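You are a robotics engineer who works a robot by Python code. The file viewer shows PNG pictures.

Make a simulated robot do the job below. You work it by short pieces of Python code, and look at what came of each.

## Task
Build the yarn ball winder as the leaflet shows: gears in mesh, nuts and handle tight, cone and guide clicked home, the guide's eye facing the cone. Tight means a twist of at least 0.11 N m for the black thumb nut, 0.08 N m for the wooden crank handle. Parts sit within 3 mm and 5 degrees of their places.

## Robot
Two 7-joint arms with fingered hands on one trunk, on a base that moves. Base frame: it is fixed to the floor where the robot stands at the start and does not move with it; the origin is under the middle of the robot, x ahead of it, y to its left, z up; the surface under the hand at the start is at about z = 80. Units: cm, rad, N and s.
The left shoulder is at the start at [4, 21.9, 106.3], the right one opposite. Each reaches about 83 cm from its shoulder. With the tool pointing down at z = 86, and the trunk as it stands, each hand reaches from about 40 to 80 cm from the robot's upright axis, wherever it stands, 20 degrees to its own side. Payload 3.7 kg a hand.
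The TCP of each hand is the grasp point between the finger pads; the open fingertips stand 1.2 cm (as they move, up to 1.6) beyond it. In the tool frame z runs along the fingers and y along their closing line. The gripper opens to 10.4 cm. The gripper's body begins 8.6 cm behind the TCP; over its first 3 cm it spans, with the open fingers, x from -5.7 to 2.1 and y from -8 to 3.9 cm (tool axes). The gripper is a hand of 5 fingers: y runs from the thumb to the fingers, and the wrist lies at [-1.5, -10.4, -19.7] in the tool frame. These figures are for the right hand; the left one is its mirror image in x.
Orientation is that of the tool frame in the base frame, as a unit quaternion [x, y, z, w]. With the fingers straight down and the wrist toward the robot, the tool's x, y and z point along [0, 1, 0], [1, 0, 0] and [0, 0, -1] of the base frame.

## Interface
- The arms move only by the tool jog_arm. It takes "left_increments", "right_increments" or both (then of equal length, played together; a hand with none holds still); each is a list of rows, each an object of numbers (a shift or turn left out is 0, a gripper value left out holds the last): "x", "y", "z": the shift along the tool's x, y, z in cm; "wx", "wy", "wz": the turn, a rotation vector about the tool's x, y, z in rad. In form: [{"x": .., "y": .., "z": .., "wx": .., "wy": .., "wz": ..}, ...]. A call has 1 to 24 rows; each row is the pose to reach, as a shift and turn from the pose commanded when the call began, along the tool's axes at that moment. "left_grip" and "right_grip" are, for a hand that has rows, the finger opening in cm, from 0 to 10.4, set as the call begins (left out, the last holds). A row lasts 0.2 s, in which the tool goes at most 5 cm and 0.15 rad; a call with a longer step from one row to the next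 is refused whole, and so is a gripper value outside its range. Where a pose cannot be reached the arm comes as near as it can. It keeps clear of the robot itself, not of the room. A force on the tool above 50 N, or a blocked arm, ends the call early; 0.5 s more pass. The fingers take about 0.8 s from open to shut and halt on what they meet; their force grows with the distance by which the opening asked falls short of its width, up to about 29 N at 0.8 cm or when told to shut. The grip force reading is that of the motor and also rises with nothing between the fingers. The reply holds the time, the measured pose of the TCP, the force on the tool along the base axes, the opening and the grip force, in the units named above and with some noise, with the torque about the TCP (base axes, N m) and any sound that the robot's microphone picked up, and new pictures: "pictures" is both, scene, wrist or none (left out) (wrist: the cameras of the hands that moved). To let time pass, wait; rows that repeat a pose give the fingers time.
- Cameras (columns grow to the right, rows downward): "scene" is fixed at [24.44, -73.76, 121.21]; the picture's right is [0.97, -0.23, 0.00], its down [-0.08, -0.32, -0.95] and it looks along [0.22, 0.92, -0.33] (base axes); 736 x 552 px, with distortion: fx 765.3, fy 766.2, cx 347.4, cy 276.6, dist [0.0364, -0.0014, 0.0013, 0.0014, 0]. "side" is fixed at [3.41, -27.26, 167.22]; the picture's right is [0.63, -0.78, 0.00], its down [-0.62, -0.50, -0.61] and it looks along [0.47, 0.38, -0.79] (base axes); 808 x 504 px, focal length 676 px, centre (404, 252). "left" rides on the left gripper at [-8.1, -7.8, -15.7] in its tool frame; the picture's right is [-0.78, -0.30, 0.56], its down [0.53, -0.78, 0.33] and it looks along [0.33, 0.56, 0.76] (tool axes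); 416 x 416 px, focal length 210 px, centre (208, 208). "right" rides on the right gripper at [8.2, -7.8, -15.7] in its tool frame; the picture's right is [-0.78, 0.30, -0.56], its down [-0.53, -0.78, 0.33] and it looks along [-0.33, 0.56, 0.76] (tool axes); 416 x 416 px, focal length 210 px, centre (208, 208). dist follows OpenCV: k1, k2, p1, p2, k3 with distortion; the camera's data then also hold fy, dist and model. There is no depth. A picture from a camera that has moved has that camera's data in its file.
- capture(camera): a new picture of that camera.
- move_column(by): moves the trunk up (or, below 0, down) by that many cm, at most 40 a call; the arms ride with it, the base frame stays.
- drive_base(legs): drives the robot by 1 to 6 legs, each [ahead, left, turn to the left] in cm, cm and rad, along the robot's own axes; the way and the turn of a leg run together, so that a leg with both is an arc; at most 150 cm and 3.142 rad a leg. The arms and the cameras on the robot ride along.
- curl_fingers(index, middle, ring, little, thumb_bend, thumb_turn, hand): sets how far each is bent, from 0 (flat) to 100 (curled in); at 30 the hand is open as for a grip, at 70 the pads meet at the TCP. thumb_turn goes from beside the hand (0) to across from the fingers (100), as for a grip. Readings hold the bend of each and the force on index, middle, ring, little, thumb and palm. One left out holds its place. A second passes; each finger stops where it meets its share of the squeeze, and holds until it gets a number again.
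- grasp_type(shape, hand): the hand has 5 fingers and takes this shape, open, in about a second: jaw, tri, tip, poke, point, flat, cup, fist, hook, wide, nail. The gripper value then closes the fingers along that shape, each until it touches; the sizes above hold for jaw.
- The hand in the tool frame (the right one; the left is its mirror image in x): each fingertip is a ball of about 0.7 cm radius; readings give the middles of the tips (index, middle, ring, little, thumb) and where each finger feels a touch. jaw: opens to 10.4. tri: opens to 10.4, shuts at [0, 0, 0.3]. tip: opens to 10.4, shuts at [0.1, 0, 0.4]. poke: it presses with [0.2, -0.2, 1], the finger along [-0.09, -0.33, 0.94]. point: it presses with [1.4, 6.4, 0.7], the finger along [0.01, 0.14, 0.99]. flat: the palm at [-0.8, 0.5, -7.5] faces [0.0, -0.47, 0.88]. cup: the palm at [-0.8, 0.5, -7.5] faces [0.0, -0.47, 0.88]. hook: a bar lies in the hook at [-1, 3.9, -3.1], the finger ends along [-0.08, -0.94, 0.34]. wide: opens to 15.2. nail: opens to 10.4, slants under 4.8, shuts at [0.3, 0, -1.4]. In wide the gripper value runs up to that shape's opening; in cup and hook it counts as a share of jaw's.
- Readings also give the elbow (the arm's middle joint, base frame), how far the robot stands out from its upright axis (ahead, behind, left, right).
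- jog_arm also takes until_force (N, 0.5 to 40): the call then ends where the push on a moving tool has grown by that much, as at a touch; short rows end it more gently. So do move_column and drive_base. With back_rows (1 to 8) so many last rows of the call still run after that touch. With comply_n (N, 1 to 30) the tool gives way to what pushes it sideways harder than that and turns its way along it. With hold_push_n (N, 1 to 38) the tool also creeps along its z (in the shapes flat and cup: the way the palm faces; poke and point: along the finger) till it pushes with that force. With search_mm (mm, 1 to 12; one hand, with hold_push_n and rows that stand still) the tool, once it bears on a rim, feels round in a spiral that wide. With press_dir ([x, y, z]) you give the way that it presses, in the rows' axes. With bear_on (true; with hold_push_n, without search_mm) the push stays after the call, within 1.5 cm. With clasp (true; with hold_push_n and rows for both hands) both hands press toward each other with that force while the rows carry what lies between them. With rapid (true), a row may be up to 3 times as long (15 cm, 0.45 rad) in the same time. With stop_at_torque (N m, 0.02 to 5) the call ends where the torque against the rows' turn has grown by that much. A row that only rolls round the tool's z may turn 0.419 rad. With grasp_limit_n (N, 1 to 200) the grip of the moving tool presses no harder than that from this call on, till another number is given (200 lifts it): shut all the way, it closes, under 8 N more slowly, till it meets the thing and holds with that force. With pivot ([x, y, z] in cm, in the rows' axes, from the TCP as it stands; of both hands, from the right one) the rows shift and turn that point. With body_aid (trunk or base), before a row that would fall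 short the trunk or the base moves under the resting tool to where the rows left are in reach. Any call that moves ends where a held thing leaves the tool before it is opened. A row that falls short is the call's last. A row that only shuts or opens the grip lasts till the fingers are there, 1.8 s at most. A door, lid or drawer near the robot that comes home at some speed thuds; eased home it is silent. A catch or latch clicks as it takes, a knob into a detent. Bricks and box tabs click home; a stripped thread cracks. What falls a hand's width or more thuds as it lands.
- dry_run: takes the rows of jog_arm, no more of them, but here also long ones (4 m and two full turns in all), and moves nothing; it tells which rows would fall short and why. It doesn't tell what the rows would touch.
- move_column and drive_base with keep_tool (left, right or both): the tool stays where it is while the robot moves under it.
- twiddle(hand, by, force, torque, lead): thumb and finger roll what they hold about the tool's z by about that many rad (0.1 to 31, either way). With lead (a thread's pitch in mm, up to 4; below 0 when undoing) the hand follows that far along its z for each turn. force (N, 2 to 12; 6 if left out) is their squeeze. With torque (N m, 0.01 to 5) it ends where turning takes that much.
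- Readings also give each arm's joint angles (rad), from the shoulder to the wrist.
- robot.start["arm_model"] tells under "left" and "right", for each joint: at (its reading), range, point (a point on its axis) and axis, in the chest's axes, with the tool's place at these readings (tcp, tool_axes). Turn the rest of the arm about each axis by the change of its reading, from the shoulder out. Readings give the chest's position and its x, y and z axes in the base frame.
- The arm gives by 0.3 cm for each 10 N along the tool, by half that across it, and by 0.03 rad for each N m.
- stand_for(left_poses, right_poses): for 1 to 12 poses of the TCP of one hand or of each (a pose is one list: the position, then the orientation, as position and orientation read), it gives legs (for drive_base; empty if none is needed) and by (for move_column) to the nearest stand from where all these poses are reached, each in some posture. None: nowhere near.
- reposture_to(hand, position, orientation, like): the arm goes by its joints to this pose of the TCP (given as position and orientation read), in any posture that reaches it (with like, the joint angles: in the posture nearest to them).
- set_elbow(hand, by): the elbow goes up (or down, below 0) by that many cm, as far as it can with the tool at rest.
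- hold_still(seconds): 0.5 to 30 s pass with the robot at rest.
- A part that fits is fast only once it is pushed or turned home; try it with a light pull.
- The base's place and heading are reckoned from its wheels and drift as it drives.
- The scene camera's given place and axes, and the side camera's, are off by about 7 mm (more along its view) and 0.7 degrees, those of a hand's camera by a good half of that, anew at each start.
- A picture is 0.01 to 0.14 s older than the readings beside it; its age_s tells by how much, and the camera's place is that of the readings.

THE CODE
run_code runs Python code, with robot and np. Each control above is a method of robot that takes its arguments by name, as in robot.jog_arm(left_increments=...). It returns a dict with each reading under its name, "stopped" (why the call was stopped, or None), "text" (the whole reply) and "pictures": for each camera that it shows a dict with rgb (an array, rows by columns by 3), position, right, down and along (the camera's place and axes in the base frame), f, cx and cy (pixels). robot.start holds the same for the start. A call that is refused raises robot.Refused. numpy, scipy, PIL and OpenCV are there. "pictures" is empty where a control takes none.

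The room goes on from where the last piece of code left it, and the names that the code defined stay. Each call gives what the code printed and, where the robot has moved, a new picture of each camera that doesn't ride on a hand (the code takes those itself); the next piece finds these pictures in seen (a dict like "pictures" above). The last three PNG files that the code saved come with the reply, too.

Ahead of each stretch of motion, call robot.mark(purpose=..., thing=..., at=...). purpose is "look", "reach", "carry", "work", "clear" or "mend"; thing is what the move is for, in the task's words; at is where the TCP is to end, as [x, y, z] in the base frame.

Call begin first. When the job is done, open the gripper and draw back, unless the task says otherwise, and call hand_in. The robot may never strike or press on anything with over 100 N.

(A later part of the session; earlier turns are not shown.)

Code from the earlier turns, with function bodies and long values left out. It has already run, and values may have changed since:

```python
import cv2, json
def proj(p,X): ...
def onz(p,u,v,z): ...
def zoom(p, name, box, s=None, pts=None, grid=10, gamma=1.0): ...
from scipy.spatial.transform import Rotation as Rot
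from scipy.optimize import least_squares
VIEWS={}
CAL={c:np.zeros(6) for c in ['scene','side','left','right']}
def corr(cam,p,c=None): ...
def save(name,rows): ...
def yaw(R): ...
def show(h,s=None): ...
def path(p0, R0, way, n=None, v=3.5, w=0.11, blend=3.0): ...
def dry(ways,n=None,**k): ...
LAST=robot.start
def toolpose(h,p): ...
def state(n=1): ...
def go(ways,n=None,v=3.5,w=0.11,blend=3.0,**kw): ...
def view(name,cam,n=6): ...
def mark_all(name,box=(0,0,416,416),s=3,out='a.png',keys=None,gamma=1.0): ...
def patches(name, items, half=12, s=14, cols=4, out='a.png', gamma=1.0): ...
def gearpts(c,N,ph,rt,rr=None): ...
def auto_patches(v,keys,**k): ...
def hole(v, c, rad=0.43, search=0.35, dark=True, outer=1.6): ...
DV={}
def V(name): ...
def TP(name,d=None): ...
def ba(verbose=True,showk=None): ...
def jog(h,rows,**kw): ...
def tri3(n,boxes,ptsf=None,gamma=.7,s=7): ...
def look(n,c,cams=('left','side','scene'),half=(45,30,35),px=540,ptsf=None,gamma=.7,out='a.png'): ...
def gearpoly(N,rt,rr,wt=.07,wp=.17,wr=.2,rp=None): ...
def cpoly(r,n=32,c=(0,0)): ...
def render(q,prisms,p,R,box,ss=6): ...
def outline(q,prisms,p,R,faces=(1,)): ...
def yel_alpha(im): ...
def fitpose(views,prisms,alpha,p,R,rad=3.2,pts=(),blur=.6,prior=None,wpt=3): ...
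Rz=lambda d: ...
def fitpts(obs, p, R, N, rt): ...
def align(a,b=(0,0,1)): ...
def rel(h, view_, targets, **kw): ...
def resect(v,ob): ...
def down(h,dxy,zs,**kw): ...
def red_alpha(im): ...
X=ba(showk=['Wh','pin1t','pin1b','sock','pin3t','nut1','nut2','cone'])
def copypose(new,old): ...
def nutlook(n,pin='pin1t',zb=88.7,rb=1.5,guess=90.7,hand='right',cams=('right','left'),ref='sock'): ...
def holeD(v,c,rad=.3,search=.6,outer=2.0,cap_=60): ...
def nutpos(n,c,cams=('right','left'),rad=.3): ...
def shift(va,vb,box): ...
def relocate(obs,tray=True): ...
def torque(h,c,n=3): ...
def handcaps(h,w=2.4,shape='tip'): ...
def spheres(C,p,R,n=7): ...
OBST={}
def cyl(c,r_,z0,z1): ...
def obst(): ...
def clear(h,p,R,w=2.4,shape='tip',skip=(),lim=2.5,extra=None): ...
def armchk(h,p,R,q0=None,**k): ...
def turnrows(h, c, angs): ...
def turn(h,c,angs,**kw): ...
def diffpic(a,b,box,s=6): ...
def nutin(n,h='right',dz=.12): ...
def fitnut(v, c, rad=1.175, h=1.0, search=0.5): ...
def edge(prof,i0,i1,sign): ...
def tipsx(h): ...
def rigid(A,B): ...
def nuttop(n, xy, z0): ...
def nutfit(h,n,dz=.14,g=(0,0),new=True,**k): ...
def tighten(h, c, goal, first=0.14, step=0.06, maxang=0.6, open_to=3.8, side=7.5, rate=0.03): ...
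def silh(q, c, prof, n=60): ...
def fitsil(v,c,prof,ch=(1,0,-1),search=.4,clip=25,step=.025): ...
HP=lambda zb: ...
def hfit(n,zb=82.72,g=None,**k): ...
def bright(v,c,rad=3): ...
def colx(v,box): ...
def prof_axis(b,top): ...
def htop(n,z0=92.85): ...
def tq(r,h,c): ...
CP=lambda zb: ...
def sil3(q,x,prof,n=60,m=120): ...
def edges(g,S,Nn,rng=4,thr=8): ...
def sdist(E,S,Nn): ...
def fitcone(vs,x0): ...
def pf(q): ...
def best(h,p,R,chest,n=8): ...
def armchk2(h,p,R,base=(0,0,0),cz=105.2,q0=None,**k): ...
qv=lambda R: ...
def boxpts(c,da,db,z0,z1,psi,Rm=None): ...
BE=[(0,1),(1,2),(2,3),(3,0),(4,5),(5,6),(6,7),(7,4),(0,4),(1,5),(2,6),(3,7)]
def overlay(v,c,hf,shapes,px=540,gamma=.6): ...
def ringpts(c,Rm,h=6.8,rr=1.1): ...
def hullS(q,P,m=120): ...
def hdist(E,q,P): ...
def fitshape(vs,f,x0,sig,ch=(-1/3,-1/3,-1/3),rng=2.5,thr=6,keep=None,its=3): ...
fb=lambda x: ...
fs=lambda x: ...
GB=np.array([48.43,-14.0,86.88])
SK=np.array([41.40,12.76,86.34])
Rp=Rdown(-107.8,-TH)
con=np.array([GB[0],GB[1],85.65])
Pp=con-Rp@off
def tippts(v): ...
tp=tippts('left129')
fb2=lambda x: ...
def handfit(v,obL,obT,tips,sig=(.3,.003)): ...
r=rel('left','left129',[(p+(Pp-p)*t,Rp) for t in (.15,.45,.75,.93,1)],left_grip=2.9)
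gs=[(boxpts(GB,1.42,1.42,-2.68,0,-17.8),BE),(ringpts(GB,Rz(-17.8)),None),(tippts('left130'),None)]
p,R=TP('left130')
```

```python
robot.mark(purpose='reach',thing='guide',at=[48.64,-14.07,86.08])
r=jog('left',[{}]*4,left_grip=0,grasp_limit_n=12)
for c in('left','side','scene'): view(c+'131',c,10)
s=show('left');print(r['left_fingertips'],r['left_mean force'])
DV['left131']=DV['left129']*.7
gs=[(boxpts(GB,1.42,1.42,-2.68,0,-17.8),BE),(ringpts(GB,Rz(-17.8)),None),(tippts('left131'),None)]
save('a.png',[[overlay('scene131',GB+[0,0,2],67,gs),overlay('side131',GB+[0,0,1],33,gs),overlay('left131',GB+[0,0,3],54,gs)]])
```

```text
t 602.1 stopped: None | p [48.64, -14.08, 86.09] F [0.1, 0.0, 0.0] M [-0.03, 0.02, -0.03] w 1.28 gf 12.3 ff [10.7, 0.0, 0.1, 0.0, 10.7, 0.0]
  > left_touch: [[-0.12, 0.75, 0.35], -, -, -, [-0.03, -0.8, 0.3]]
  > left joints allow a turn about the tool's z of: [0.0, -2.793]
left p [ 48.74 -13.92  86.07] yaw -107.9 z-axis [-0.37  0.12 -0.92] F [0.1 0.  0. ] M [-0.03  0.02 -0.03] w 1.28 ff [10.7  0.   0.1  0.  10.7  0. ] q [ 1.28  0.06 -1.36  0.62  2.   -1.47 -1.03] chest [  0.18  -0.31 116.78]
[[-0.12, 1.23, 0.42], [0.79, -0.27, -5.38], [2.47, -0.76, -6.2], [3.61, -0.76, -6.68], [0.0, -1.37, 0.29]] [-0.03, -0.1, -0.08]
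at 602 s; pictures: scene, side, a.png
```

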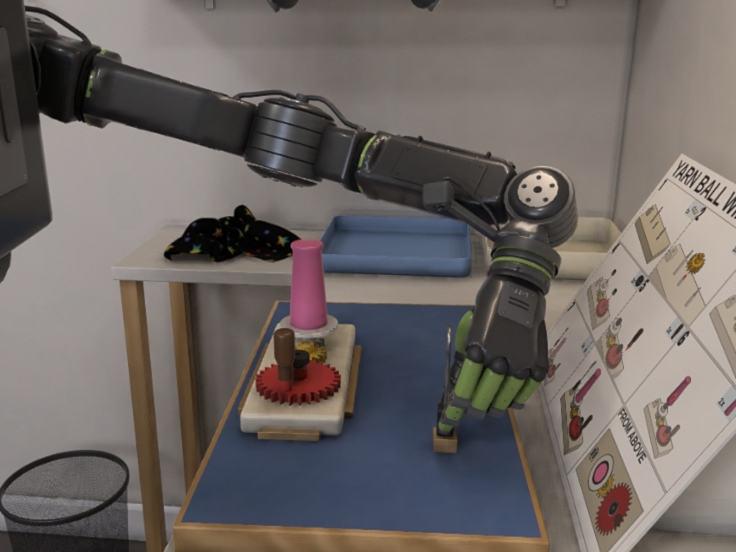

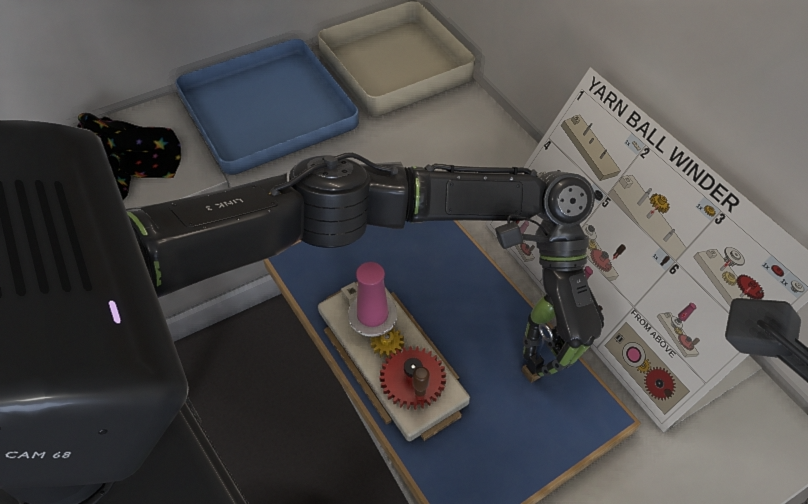

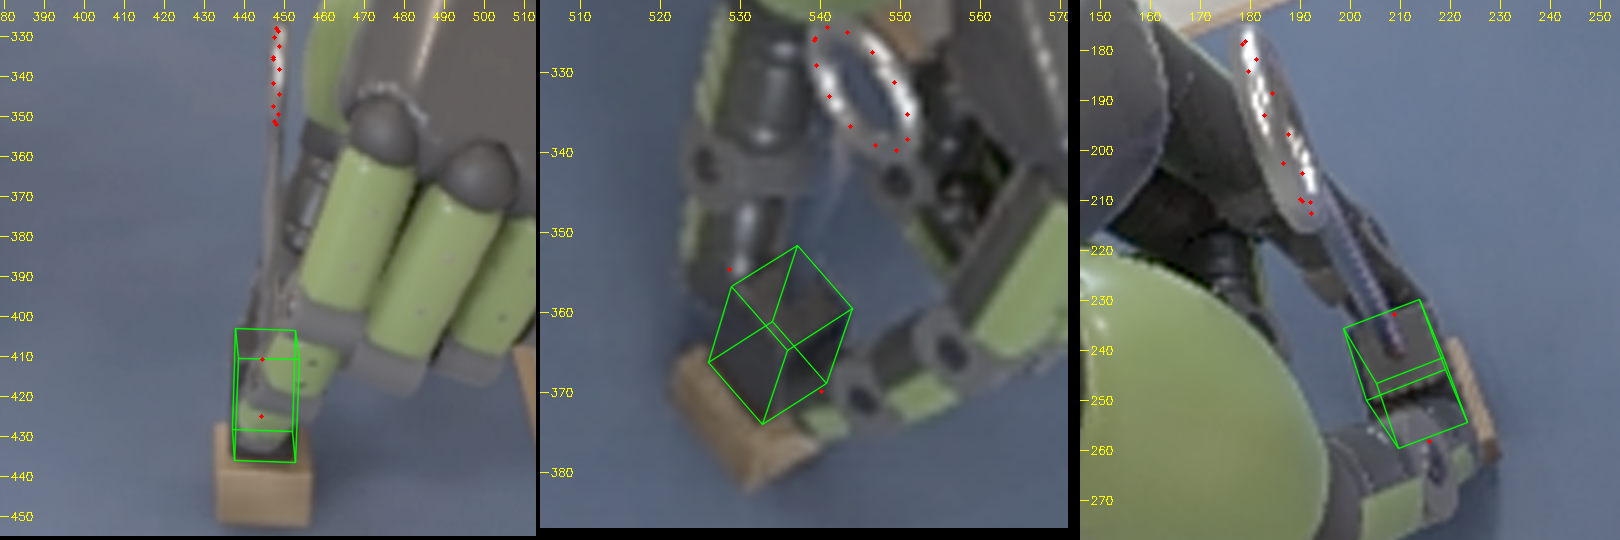

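```python
robot.mark(purpose='carry',thing='guide',at=[41.6,12.9,90.5])
r=down('left',(0,0),[-.3,-.75,-1.25,-1.75,-2.25,-2.75,-3.1],until_force=5)
for c in('left','side','scene'): view(c+'132',c,10)
s=show('left');print(r['left_fingertips'])
DV['left132']=DV['left129']*.7
G2=GB+s['left'][0]-toolpose(*VIEWS['left131'])[0]
gs=[(boxpts(G2,1.42,1.42,-2.68,0,-17.8),BE),(ringpts(G2,Rz(-17.8)),None),(tippts('left132'),None)]
save('a.png',[[overlay('scene132',G2+[0,0,1.5],90,gs),overlay('side132',G2+[0,0,-1],33,gs),overlay('left132',G2+[0,0,3],54,gs)]])
zoom(V('scene132'),'b.png',(420,365,480,455),9,gamma=.6)
```

```text
t 603.8 stopped: None | p [48.55, -13.95, 89.33] F [-0.5, 0.1, 0.0] M [0.0, 0.0, -0.04] w 1.28 gf 11.9 ff [10.9, 0.1, 0.0, 0.0, 10.8, 0.0]
  > left_touch: [[-0.05, 0.85, 0.38], -, -, -, [0.01, -0.73, 0.3]]
  > left joints allow a turn about the tool's z of: [0.175, -2.793]
left p [ 48.78 -13.73  89.22] yaw -107.9 z-axis [-0.37  0.12 -0.92] F [-0.5  0.1  0. ] M [ 0.    0.   -0.04] w 1.28 ff [10.9  0.1  0.   0.  10.8  0. ] q [ 1.32  0.1  -1.34  0.72  2.   -1.49 -0.96] chest [  0.17  -0.3  116.79]
[[-0.12, 1.23, 0.42], [0.74, -0.23, -5.83], [2.47, -0.5, -6.43], [3.76, -0.62, -7.05], [0.0, -1.37, 0.29]]
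at 604 s; pictures: scene, side, a.png, b.png
```

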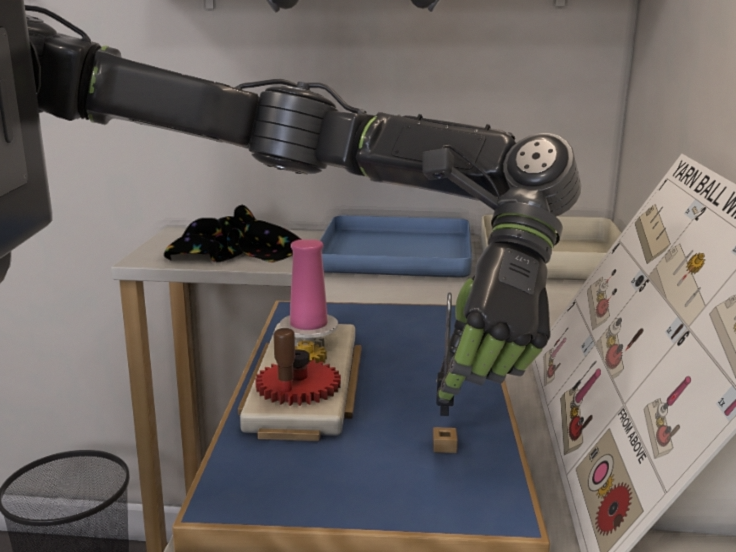

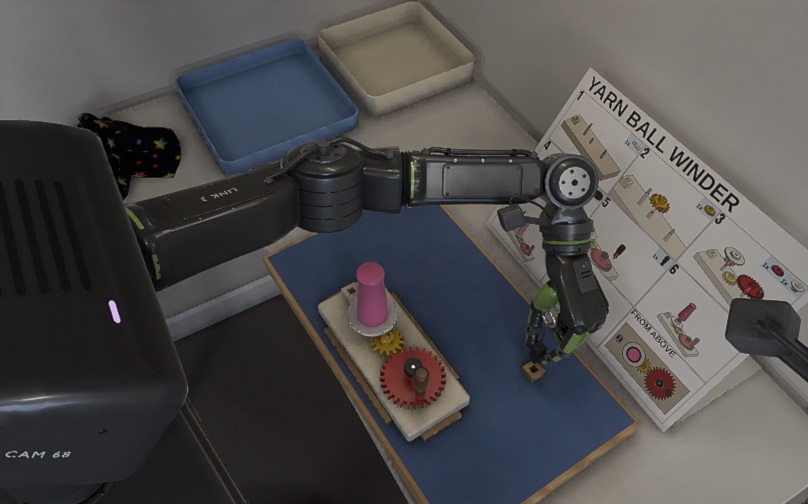

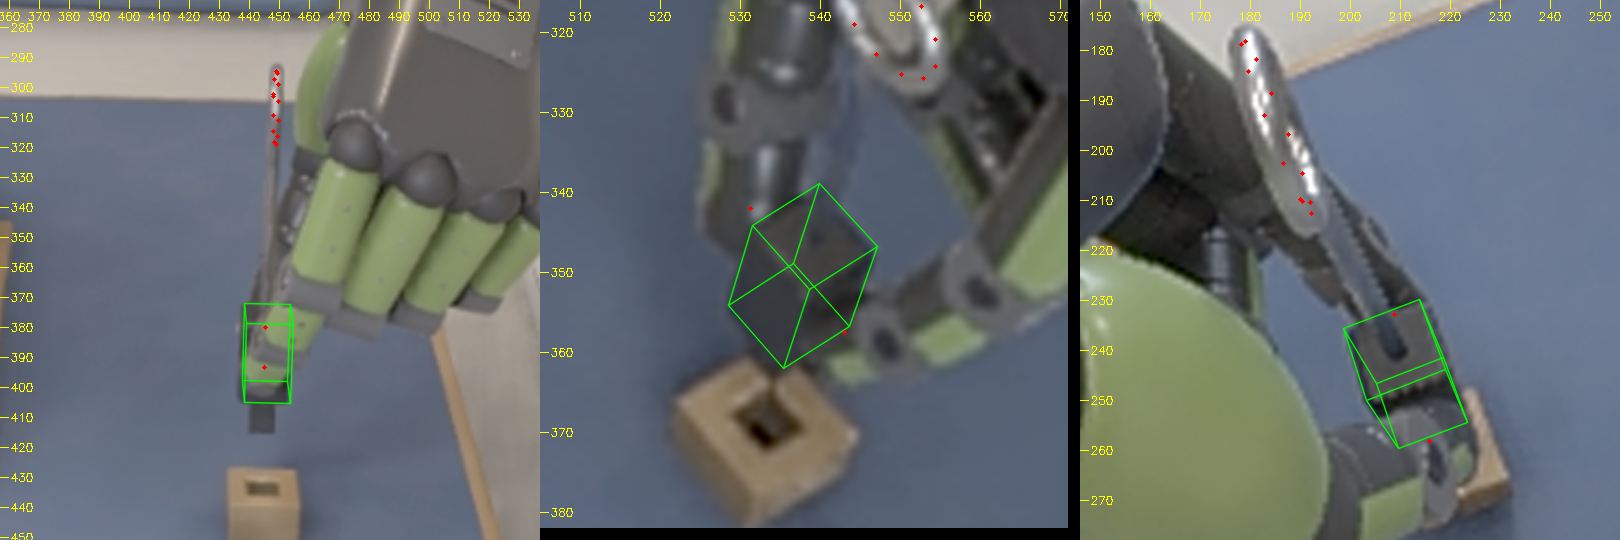

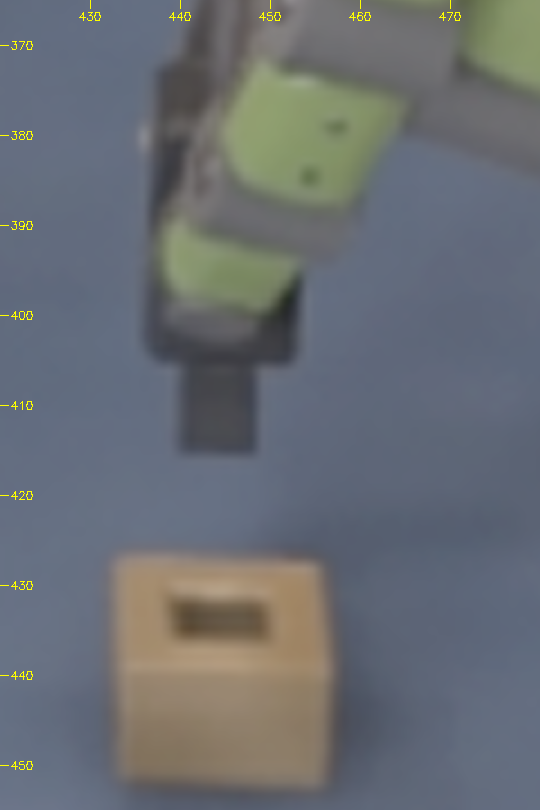

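```python
p,R=TP('left131');Gt=R.T@(GB-p);GR=R.T@Rz(-17.8);print('block top in tool',Gt)
Rf=Rz(89.8)@R;Gh=SK+[0,0,2.68+1.2+0.9];Ph=Gh-Rf@Gt;print(Ph,yaw(Rf),Rf[:,2])
pn,Rn=state()['left']
for k in('gblk','wire','ring1','ring2','ring3'): OBST[k]=None
OBST['holder']=cyl(GB,1.5,82.7,84.2)
W={'left':[(np.array([50.5,0,93.0]),Rz(32)@R),(np.array([48.5,13.5,93.0]),Rz(72)@R),(Ph+[0.3,0.9,1.3],Rf),(Ph,Rf)]}
dry(W,blend=4)
q0=LAST['left_joint angles']
for p_,R_ in path(pn,Rn,W['left'],blend=4):
    o=armchk2('left',p_,R_,(0,0,-14),116.8,q0,w=1.4,lim=4.5);q0=o[1];g=p_+R_@Gt;print(p_.round(1),o[0],o[2],o[3],'peg tip z %.1f, from cone %.1f'%(g[2]-3.9,np.hypot(*(g-X['cone'])[:2])))
```

```text
block top in tool [-0.45 -0.   -0.75]
[41.44 12.88 90.25] -18.04321653934112 [-0.12 -0.37 -0.92]
20 rows: every row is in reach
left fingertips at the last pose, as now bent (base frame): [[42.2, 12.0, 89.6], [41.9, 15.6, 94.9], [42.2, 17.4, 94.9], [42.5, 18.7, 94.9], [39.8, 12.9, 89.6]]
[ 48.8 -13.2  89.4] err 0.00 mg 0.48 j5 [ 39.  14. 109.] {'holder': 4.0} peg tip z 86.3, from cone 22.3
[ 49.  -12.1  89.7] err 0.00 mg 0.51 j5 [ 39.  16. 108.] {'holder': 4.3} peg tip z 86.6, from cone 21.3
[ 49.2 -10.3  90.2] err 0.00 mg 0.56 j5 [ 40.  19. 108.] {} peg tip z 87.1, from cone 19.9
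[49.5 -8.  90.8] err 0.00 mg 0.60 j5 [ 39.  23. 107.] {} peg tip z 87.8, from cone 18.0
[49.8 -5.5 91.5] err 0.00 mg 0.65 j5 [ 39.  27. 107.] {} peg tip z 88.5, from cone 16.2
[50.1 -3.  92.2] err 0.00 mg 0.69 j5 [ 38.  30. 107.] {} peg tip z 89.1, from cone 14.5
[50.3 -0.6 92.7] err 0.00 mg 0.73 j5 [ 37.  33. 107.] {} peg tip z 89.7, from cone 13.2
[50.2  1.5 93. ] err 0.00 mg 0.77 j5 [ 35.  35. 107.] {} peg tip z 89.9, from cone 12.0
[50.   3.5 93. ] err 0.00 mg 0.82 j5 [ 34.  38. 107.] {} peg tip z 90.0, from cone 10.9
[49.7  5.5 93. ] err 0.00 mg 0.83 j3 [ 32.  40. 107.] {} peg tip z 90.0, from cone 10.2
[49.4  7.5 93. ] err 0.00 mg 0.75 j3 [ 30.  42. 107.] {} peg tip z 90.0, from cone 9.8
[49.1  9.4 93. ] err 0.00 mg 0.68 j3 [ 28.  44. 107.] {} peg tip z 90.0, from cone 9.7
[48.8 11.4 93. ] err 0.00 mg 0.62 j3 [ 26.  46. 108.] {} peg tip z 90.0, from cone 10.1
[48.  12.8 92.9] err 0.00 mg 0.54 j3 [ 24.  47. 109.] {} peg tip z 89.8, from cone 10.1
[46.4 13.5 92.6] err 0.00 mg 0.43 j3 [ 22.  48. 111.] {} peg tip z 89.5, from cone 9.3
[44.5 13.7 92.1] err 0.00 mg 0.31 j3 [ 21.  49. 112.] {} peg tip z 89.1, from cone 8.1
[42.9 13.7 91.8] err 0.00 mg 0.23 j3 [ 20.  50. 113.] {'disc': 4.2, 'sock': 4.3, 'cone': 4.3} peg tip z 88.8, from cone 7.3
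[41.9 13.7 91.4] err 0.00 mg 0.17 j3 [ 20.  50. 114.] {'disc': 3.7, 'sock': 3.9, 'cone': 4.0} peg tip z 88.4, from cone 6.8
[41.5 13.2 90.7] err 0.00 mg 0.16 j3 [ 20.  50. 113.] {'disc': 2.8, 'boss': 4.2, 'sock': 3.2, 'cone': 3.4, 'n1': 4.3, 'conet': 4.4} peg tip z 87.7, from cone 6.3
[41.4 12.9 90.2] err 0.00 mg 0.16 j3 [ 20.  50. 113.] {'disc': 2.3, 'boss': 3.7, 'sock': 2.7, 'cone': 3.1, 'n1': 3.9, 'conet': 4.3} peg tip z 87.2, from cone 6.0
at 604 s; pictures: scene, side
```

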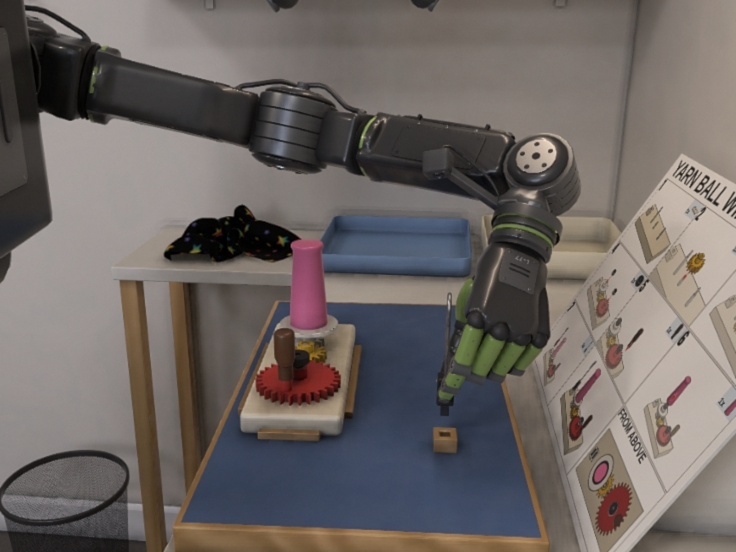

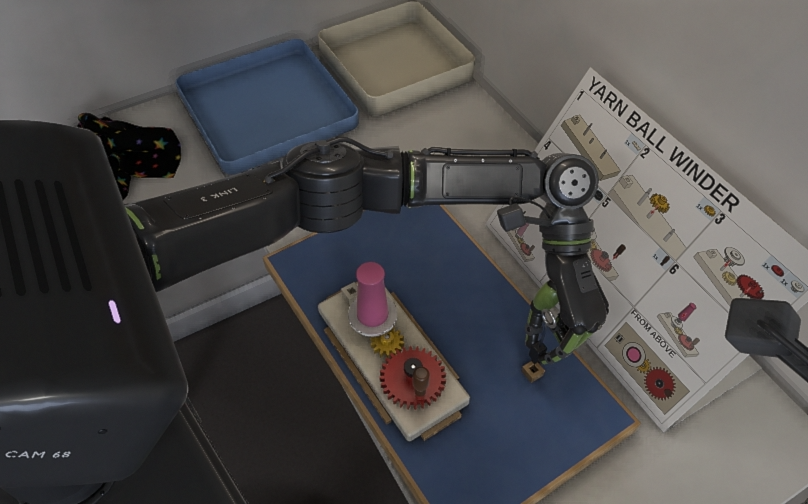

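```python
Phr=Ph+[.1,.05,.05]
robot.mark(purpose='carry',thing='guide',at=Phr.round(2).tolist())
W={'left':[(np.array([50.5,0,93.0]),Rz(32)@R),(np.array([48.5,13.5,93.0]),Rz(72)@R),(Phr+[0.3,0.9,1.3],Rf),(Phr,Rf)]}
r=go(W,blend=4)
for c in('left','side','scene'): view(c+'133',c,12)
s=show('left');print(r['left_fingertips'],r['left_elbow'])
def gshapes(v,dv=None):
    p,R=TP(v);g=p+R@Gt;A=R@GR
    return [(boxpts(g,1.42,1.42,-2.68,0,0,A),BE),(boxpts(g,.8,.8,-3.88,-2.68,0,A),BE),(ringpts(g,A),None)]
ss=[(boxpts(SK,2.2,2.2,0,0,-18)[:4],None),(boxpts(SK,.92,.92,0,0,-18)[:4],None)]
gs=gshapes('left133')+ss
save('a.png',[[overlay('scene133',SK+[0,0,6],90,gs),overlay('side133',SK+[0,0,4],38,gs),overlay('left133',SK+[0,0,6],54,gs)]])
zoom(V('left133'),'b.png',(130,150,330,350),5,gamma=.7)
```

```text
t 608.7 stopped: None | p [41.41, 12.61, 90.04] F [0.0, -0.3, -0.7] M [0.03, 0.03, -0.04] w 1.16 gf 11.9 ff [10.4, 0.1, 0.1, 0.1, 10.4, 0.0]
  > left_touch: [[-0.24, 0.83, 0.43], -, -, -, [-0.13, -0.78, 0.29]]
  > left joints allow a turn about the tool's z of: [0.175, -1.92]
left p [41.43 12.77 90.02] yaw -17.8 z-axis [-0.12 -0.37 -0.92] F [ 0.  -0.3 -0.7] M [ 0.03  0.03 -0.04] w 1.16 ff [10.4  0.1  0.1  0.1 10.4  0. ] q [ 0.97  1.48 -1.35  2.36  0.86 -0.67  1.21] chest [  0.06  -0.13 117.08]
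[[-0.21, 1.1, 0.39], [0.74, -0.23, -5.83], [2.48, -0.47, -6.51], [3.76, -0.62, -7.05], [-0.08, -1.36, 0.36]] [20.98, 49.79, 114.86]
at 609 s; pictures: scene, side, a.png, b.png
```

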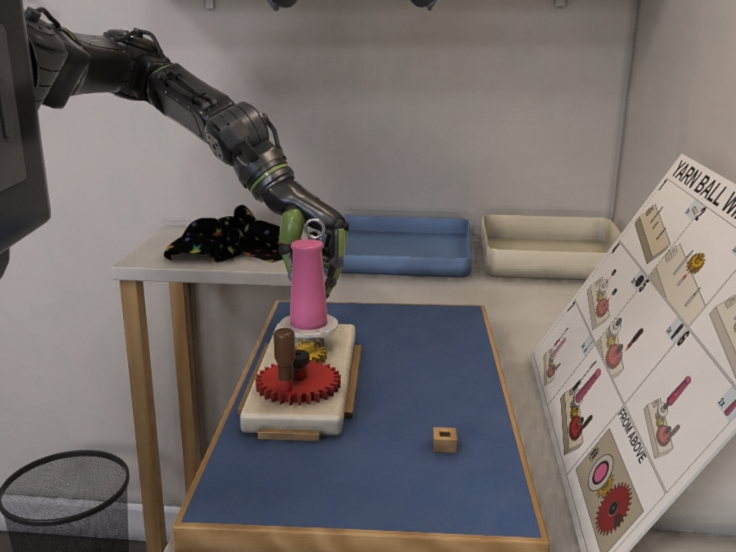

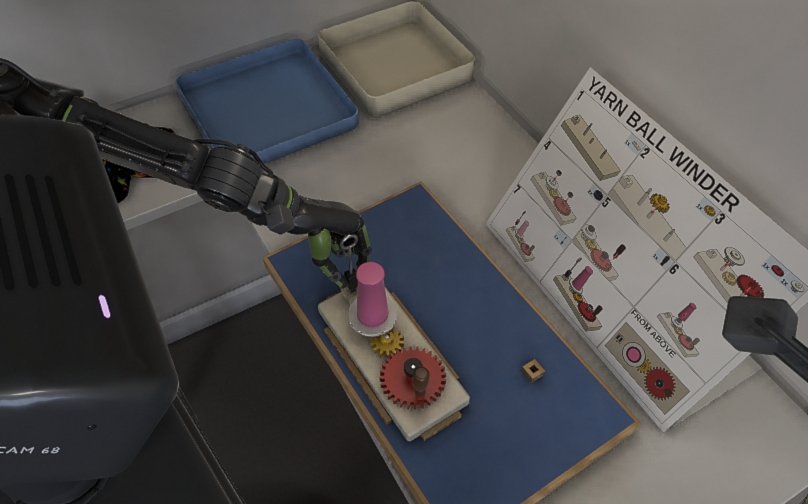

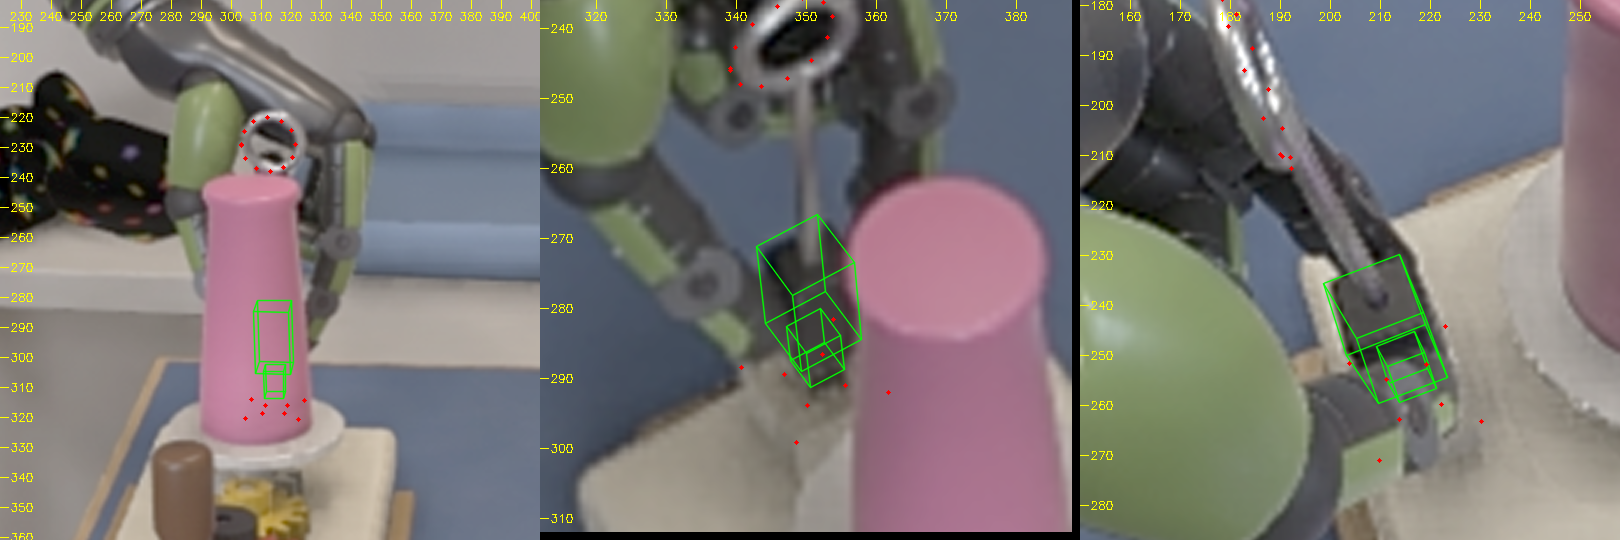

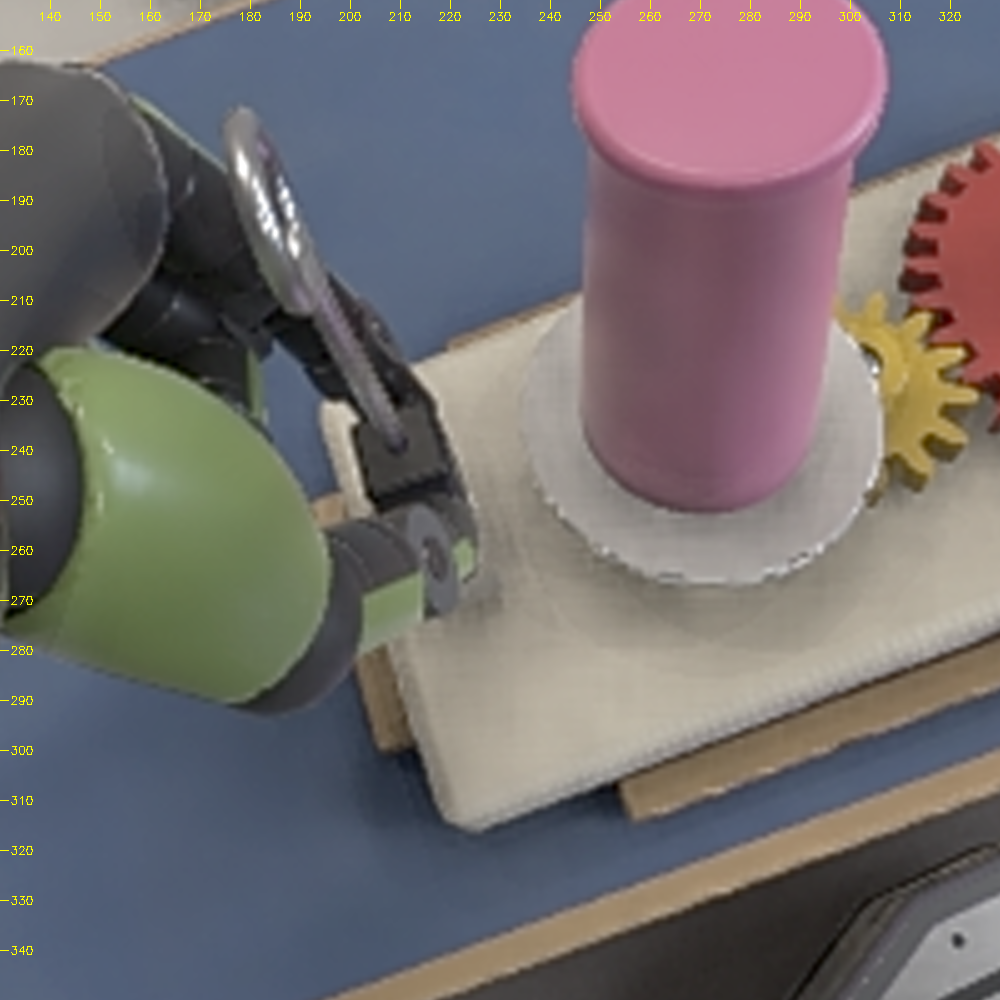

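```python
for c in('left','side','scene'): view(c+'133',c,24)
def zz(v,box,s,gamma=.5,gain=1):
    q=dict(V(v));q['rgb']=np.clip(q['rgb'].astype(float)*gain,0,255).astype(np.uint8)
    o=zoom(q,None,box,s,gamma=gamma,grid=5 if s>=10 else 10);t=np.zeros((800,o.shape[1],3),np.uint8);t[:min(800,o.shape[0])]=o[:800];return t
save('a.png',[[zz('left133',(172,168,228,272),7,gain=1.3),zz('left131',(172,168,228,272),7,gain=1.3),zz('side133',(335,230,368,300),11,gain=1.5),zz('scene133',(298,212,332,246),11)]])
save('b.png',[[zz('left133',(194,224,230,264),20,gain=2),zz('left131',(194,224,230,264),20,gain=2)]])
```

```text
at 609 s; pictures: a.png, b.png
```

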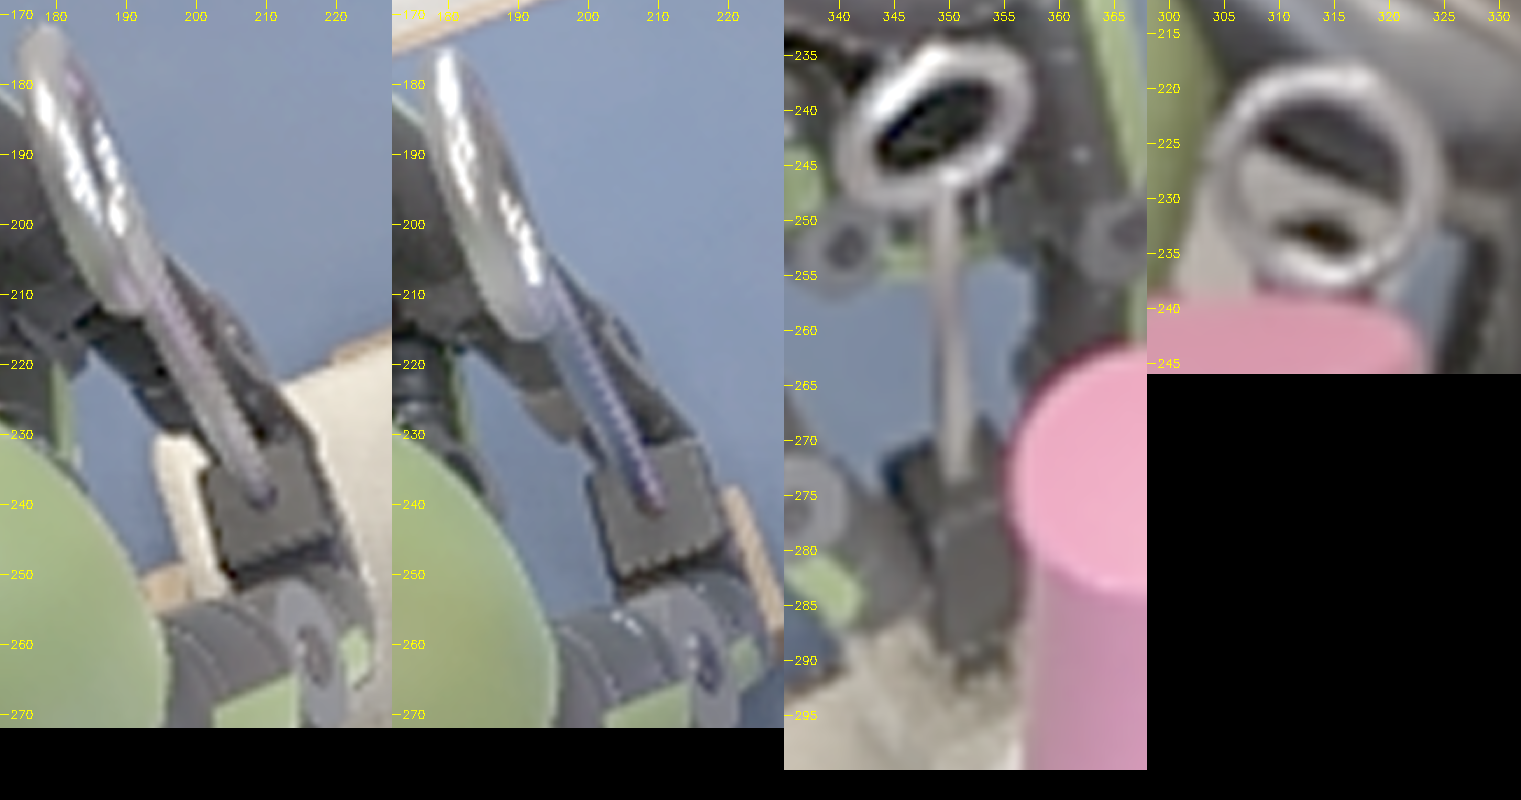

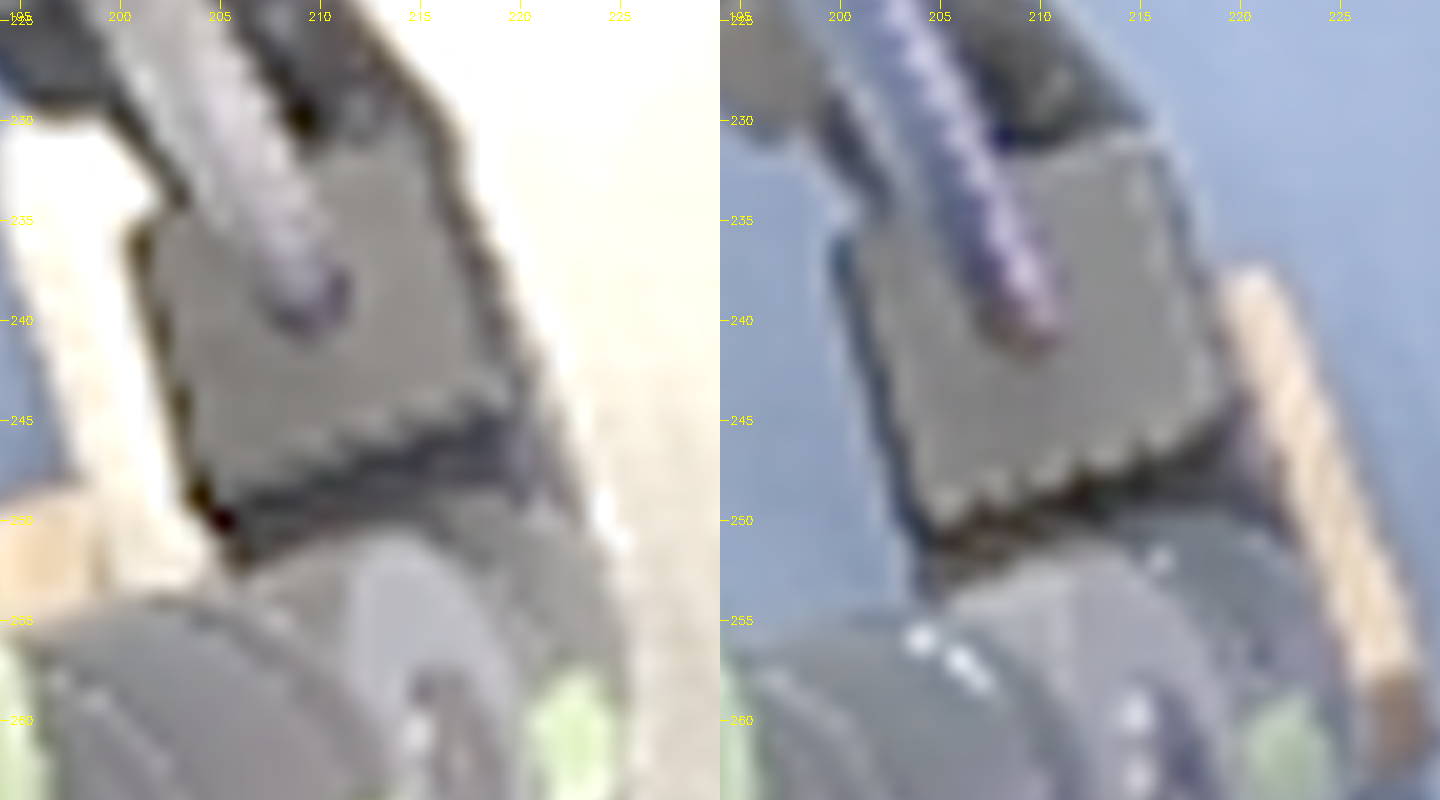

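```python
xc=fitcone(['side128','scene128','side132','scene132'],[39.55,7.1,88.1,0,0])
tt=np.linspace(0,2*np.pi,72,endpoint=False)
def conepts(x): 
    Rm=Rot.from_rotvec([-x[4],x[3],0]).as_matrix();return np.vstack([np.c_[r_*np.cos(tt),r_*np.sin(tt),0*tt+z]@Rm.T+x[:3] for z,r_ in CP(0)])
def toppts(x):
    Rm=Rot.from_rotvec([-x[4],x[3],0]).as_matrix();return np.vstack([np.c_[1.72*np.cos(tt),1.72*np.sin(tt),0*tt+z]@Rm.T+x[:3] for z in (9.3,9.5)])
def camfit(v,items,sig=(.3,.003),its=3,d0=None):
    # items: (points of a convex thing, channel weights, threshold)
    cam,p=VIEWS[v];d=np.zeros(6) if d0 is None else d0.copy();sg=np.array([sig[0]]*3+[sig[1]]*3)
    for it in range(its):
        q=corr(cam,p,CAL[cam]+d);E=[]
        for P,ch,thr in items:
            g=cv2.GaussianBlur(q['rgb'].astype(np.float32)@np.array(ch,np.float32),(0,0),.5);E.append(edges(g,*hullS(q,P,100),3 if it==0 else 2,thr))
        s=least_squares(lambda d:np.concatenate([d/sg]+[hdist(e,corr(cam,p,CAL[cam]+d),I[0])/.8 for e,I in zip(E,items) if len(e)]),d,loss='soft_l1',f_scale=.6,x_scale=sg);d=s.x
    DV[v]=d;print(v,'true-read',TP(v)[0]-toolpose(cam,p)[0],'d',np.round(d,4),'med px %.2f'%(np.median(abs(s.fun[6:]))*.8),[len(e) for e in E]);return E
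# base outline from the fixed cameras
fbase=lambda x:boxpts([x[0],x[1],85.06],x[3],x[4],-2.3,0,x[2])
c0=(SK+X['n2'])/2
save('a.png',[[overlay('side128',[38,3,85],90,[(fbase([37.9,2.9,-18.2,11,24]),BE)]),overlay('left128',[38,3,85],90,[(fbase([37.9,2.9,-18.2,11,24]),BE)]),overlay('left133',[38,8,85],90,[(fbase([37.9,2.9,-18.2,11,24]),BE)])]])
for v in('left128','left133'): E=camfit(v,[(conepts(xc),(1,-1,0),8)])
xs=fitshape(['left128'],fs,[41.4,12.72,.92,-18.3],[.3,.3,.2,8],thr=15)
```

```text
foot [39.52  7.12 88.09] lean deg [0.62 0.57] rms 0.3 464
left128 true-read [-0.16 -0.03  0.09] d [ 0.09 -0.05 -0.16  0.   -0.   -0.  ] med px 0.09 [89]
left133 true-read [ 0.05 -0.25 -0.16] d [-0.05 -0.1   0.21 -0.    0.01 -0.  ] med px 0.14 [63]
[ 41.37  12.7    0.97 -19.02] med px 0.09 {'left128': 80}
at 609 s; pictures: a.png
```

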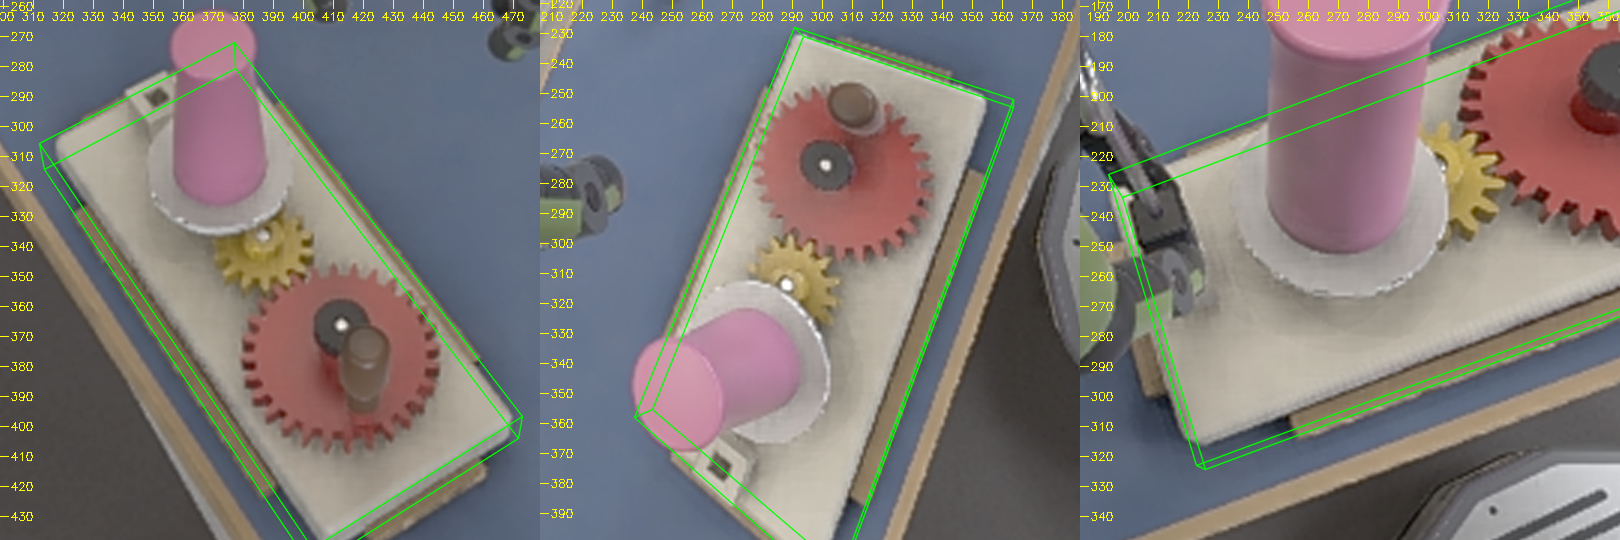

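```python
def discpts(x): return np.vstack([np.c_[x[0]+x[2]*np.cos(tt),x[1]+x[2]*np.sin(tt),0*tt+z] for z in (88.1,87.75)])
DV['left128']=np.zeros(6);DV['left133']=np.zeros(6)
blue=(1,0,-1)
for v in('side128','left128','left133','side133'):
    print(v);q=V(v)
    xb_=fitshape([v],fbase,[38.0,2.9,-18.2,10,23.6],[.4,.4,2,.3,.3],ch=(.6,.3,-.7),thr=10,rng=4)
    xd_=fitshape([v],discpts,[39.55,7.1,3.42],[.4,.4,.1],ch=(-1,0,1),thr=3,rng=3)
    print('   n2',onz(q,*hole(v,[36.45,-2.35,88.5],rad=.27,search=.45,dark=False,outer=2.2),88.5))
    globals()['S_'+v]=[(fbase(xb_),BE),(discpts(xd_)[::4],None)]
save('a.png',[[overlay('side128',[38,3,85],90,S_side128),overlay('left128',[38,3,85],90,S_left128),overlay('left133',[38,6,85],90,S_left133)]])
mark_all('left133',s=2,out='b.png',keys=['n2','pin2t','mFL','mFR','sock'])
```

```text
side128
[ 38.45   2.96 -18.15  10.21  23.96] med px 0.18 {'side128': 48}
[39.48  7.09  3.44] med px 0.16 {'side128': 51}
   n2 [36.46 -2.38 88.5 ]
left128
[ 38.62   3.02 -17.93  10.29  24.09] med px 0.16 {'left128': 60}
[39.6  7.1  3.4] med px 0.15 {'left128': 52}
   n2 [36.65 -2.26 88.5 ]
left133
[ 38.28   3.18 -17.79   9.9   23.58] med px 0.28 {'left133': 33}
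[39.52  7.37  3.38] med px 0.18 {'left133': 48}
   n2 [36.54 -2.02 88.5 ]
side133
[ 38.4    2.85 -18.08  10.23  23.69] med px 0.18 {'side133': 44}
[39.48  7.12  3.46] med px 0.17 {'side133': 49}
   n2 [36.46 -2.38 88.5 ]
{'n2': (370.3, 189.8), 'pin2t': (303.8, 223.3), 'mFL': (109.1, 380.7), 'mFR': (104.9, 180.2), 'sock': (216.6, 257.2)}
at 609 s; pictures: a.png, b.png
```

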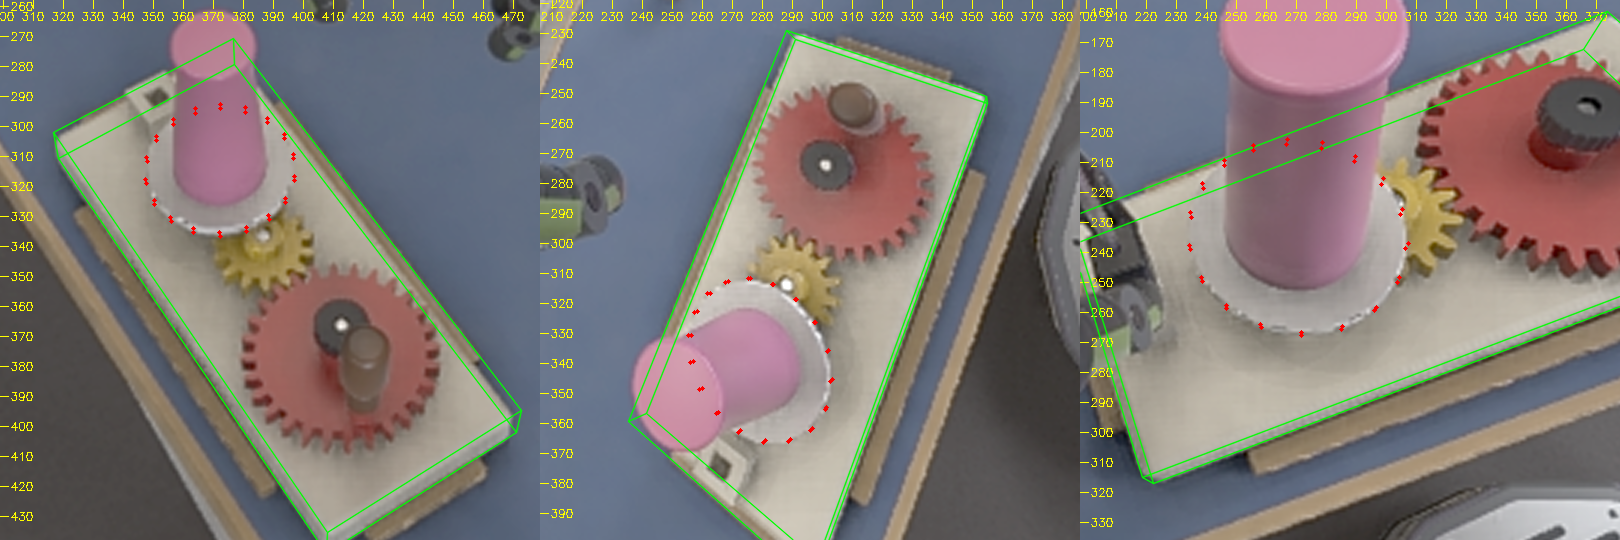

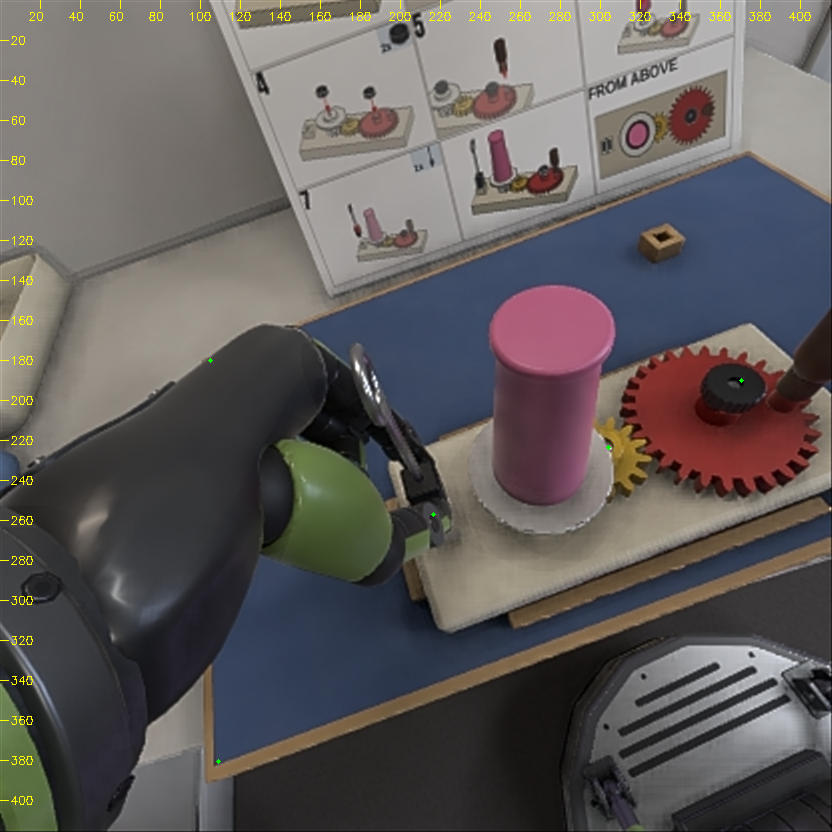

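```python
X['hold']=np.array([48.43,-14.0,84.15])
it=auto_patches('side133',['mFL','mNR','hold'])+auto_patches('scene133',['mFL'])+auto_patches('left133',['mFL','mNR','hold','n2'])
patches('a',it,half=10,s=18,gamma=.7)
print([(v,n,u.round(1)) for v,n,u in it])
zoom(V('left133'),'b.png',(150,15,385,135),7,gamma=.9)
```

```text
[('side133', 'mFL', array([267.3, 258.2])), ('side133', 'mNR', array([634.8, 420.8])), ('side133', 'hold', array([533.3, 367.7])), ('scene133', 'mFL', array([279.4, 302.5])), ('left133', 'mFL', array([109.1, 380.7])), ('left133', 'mNR', array([374.8,  77. ])), ('left133', 'hold', array([331.8, 117.7])), ('left133', 'n2', array([370.3, 189.8]))]
at 609 s; pictures: a.png, b.png
```

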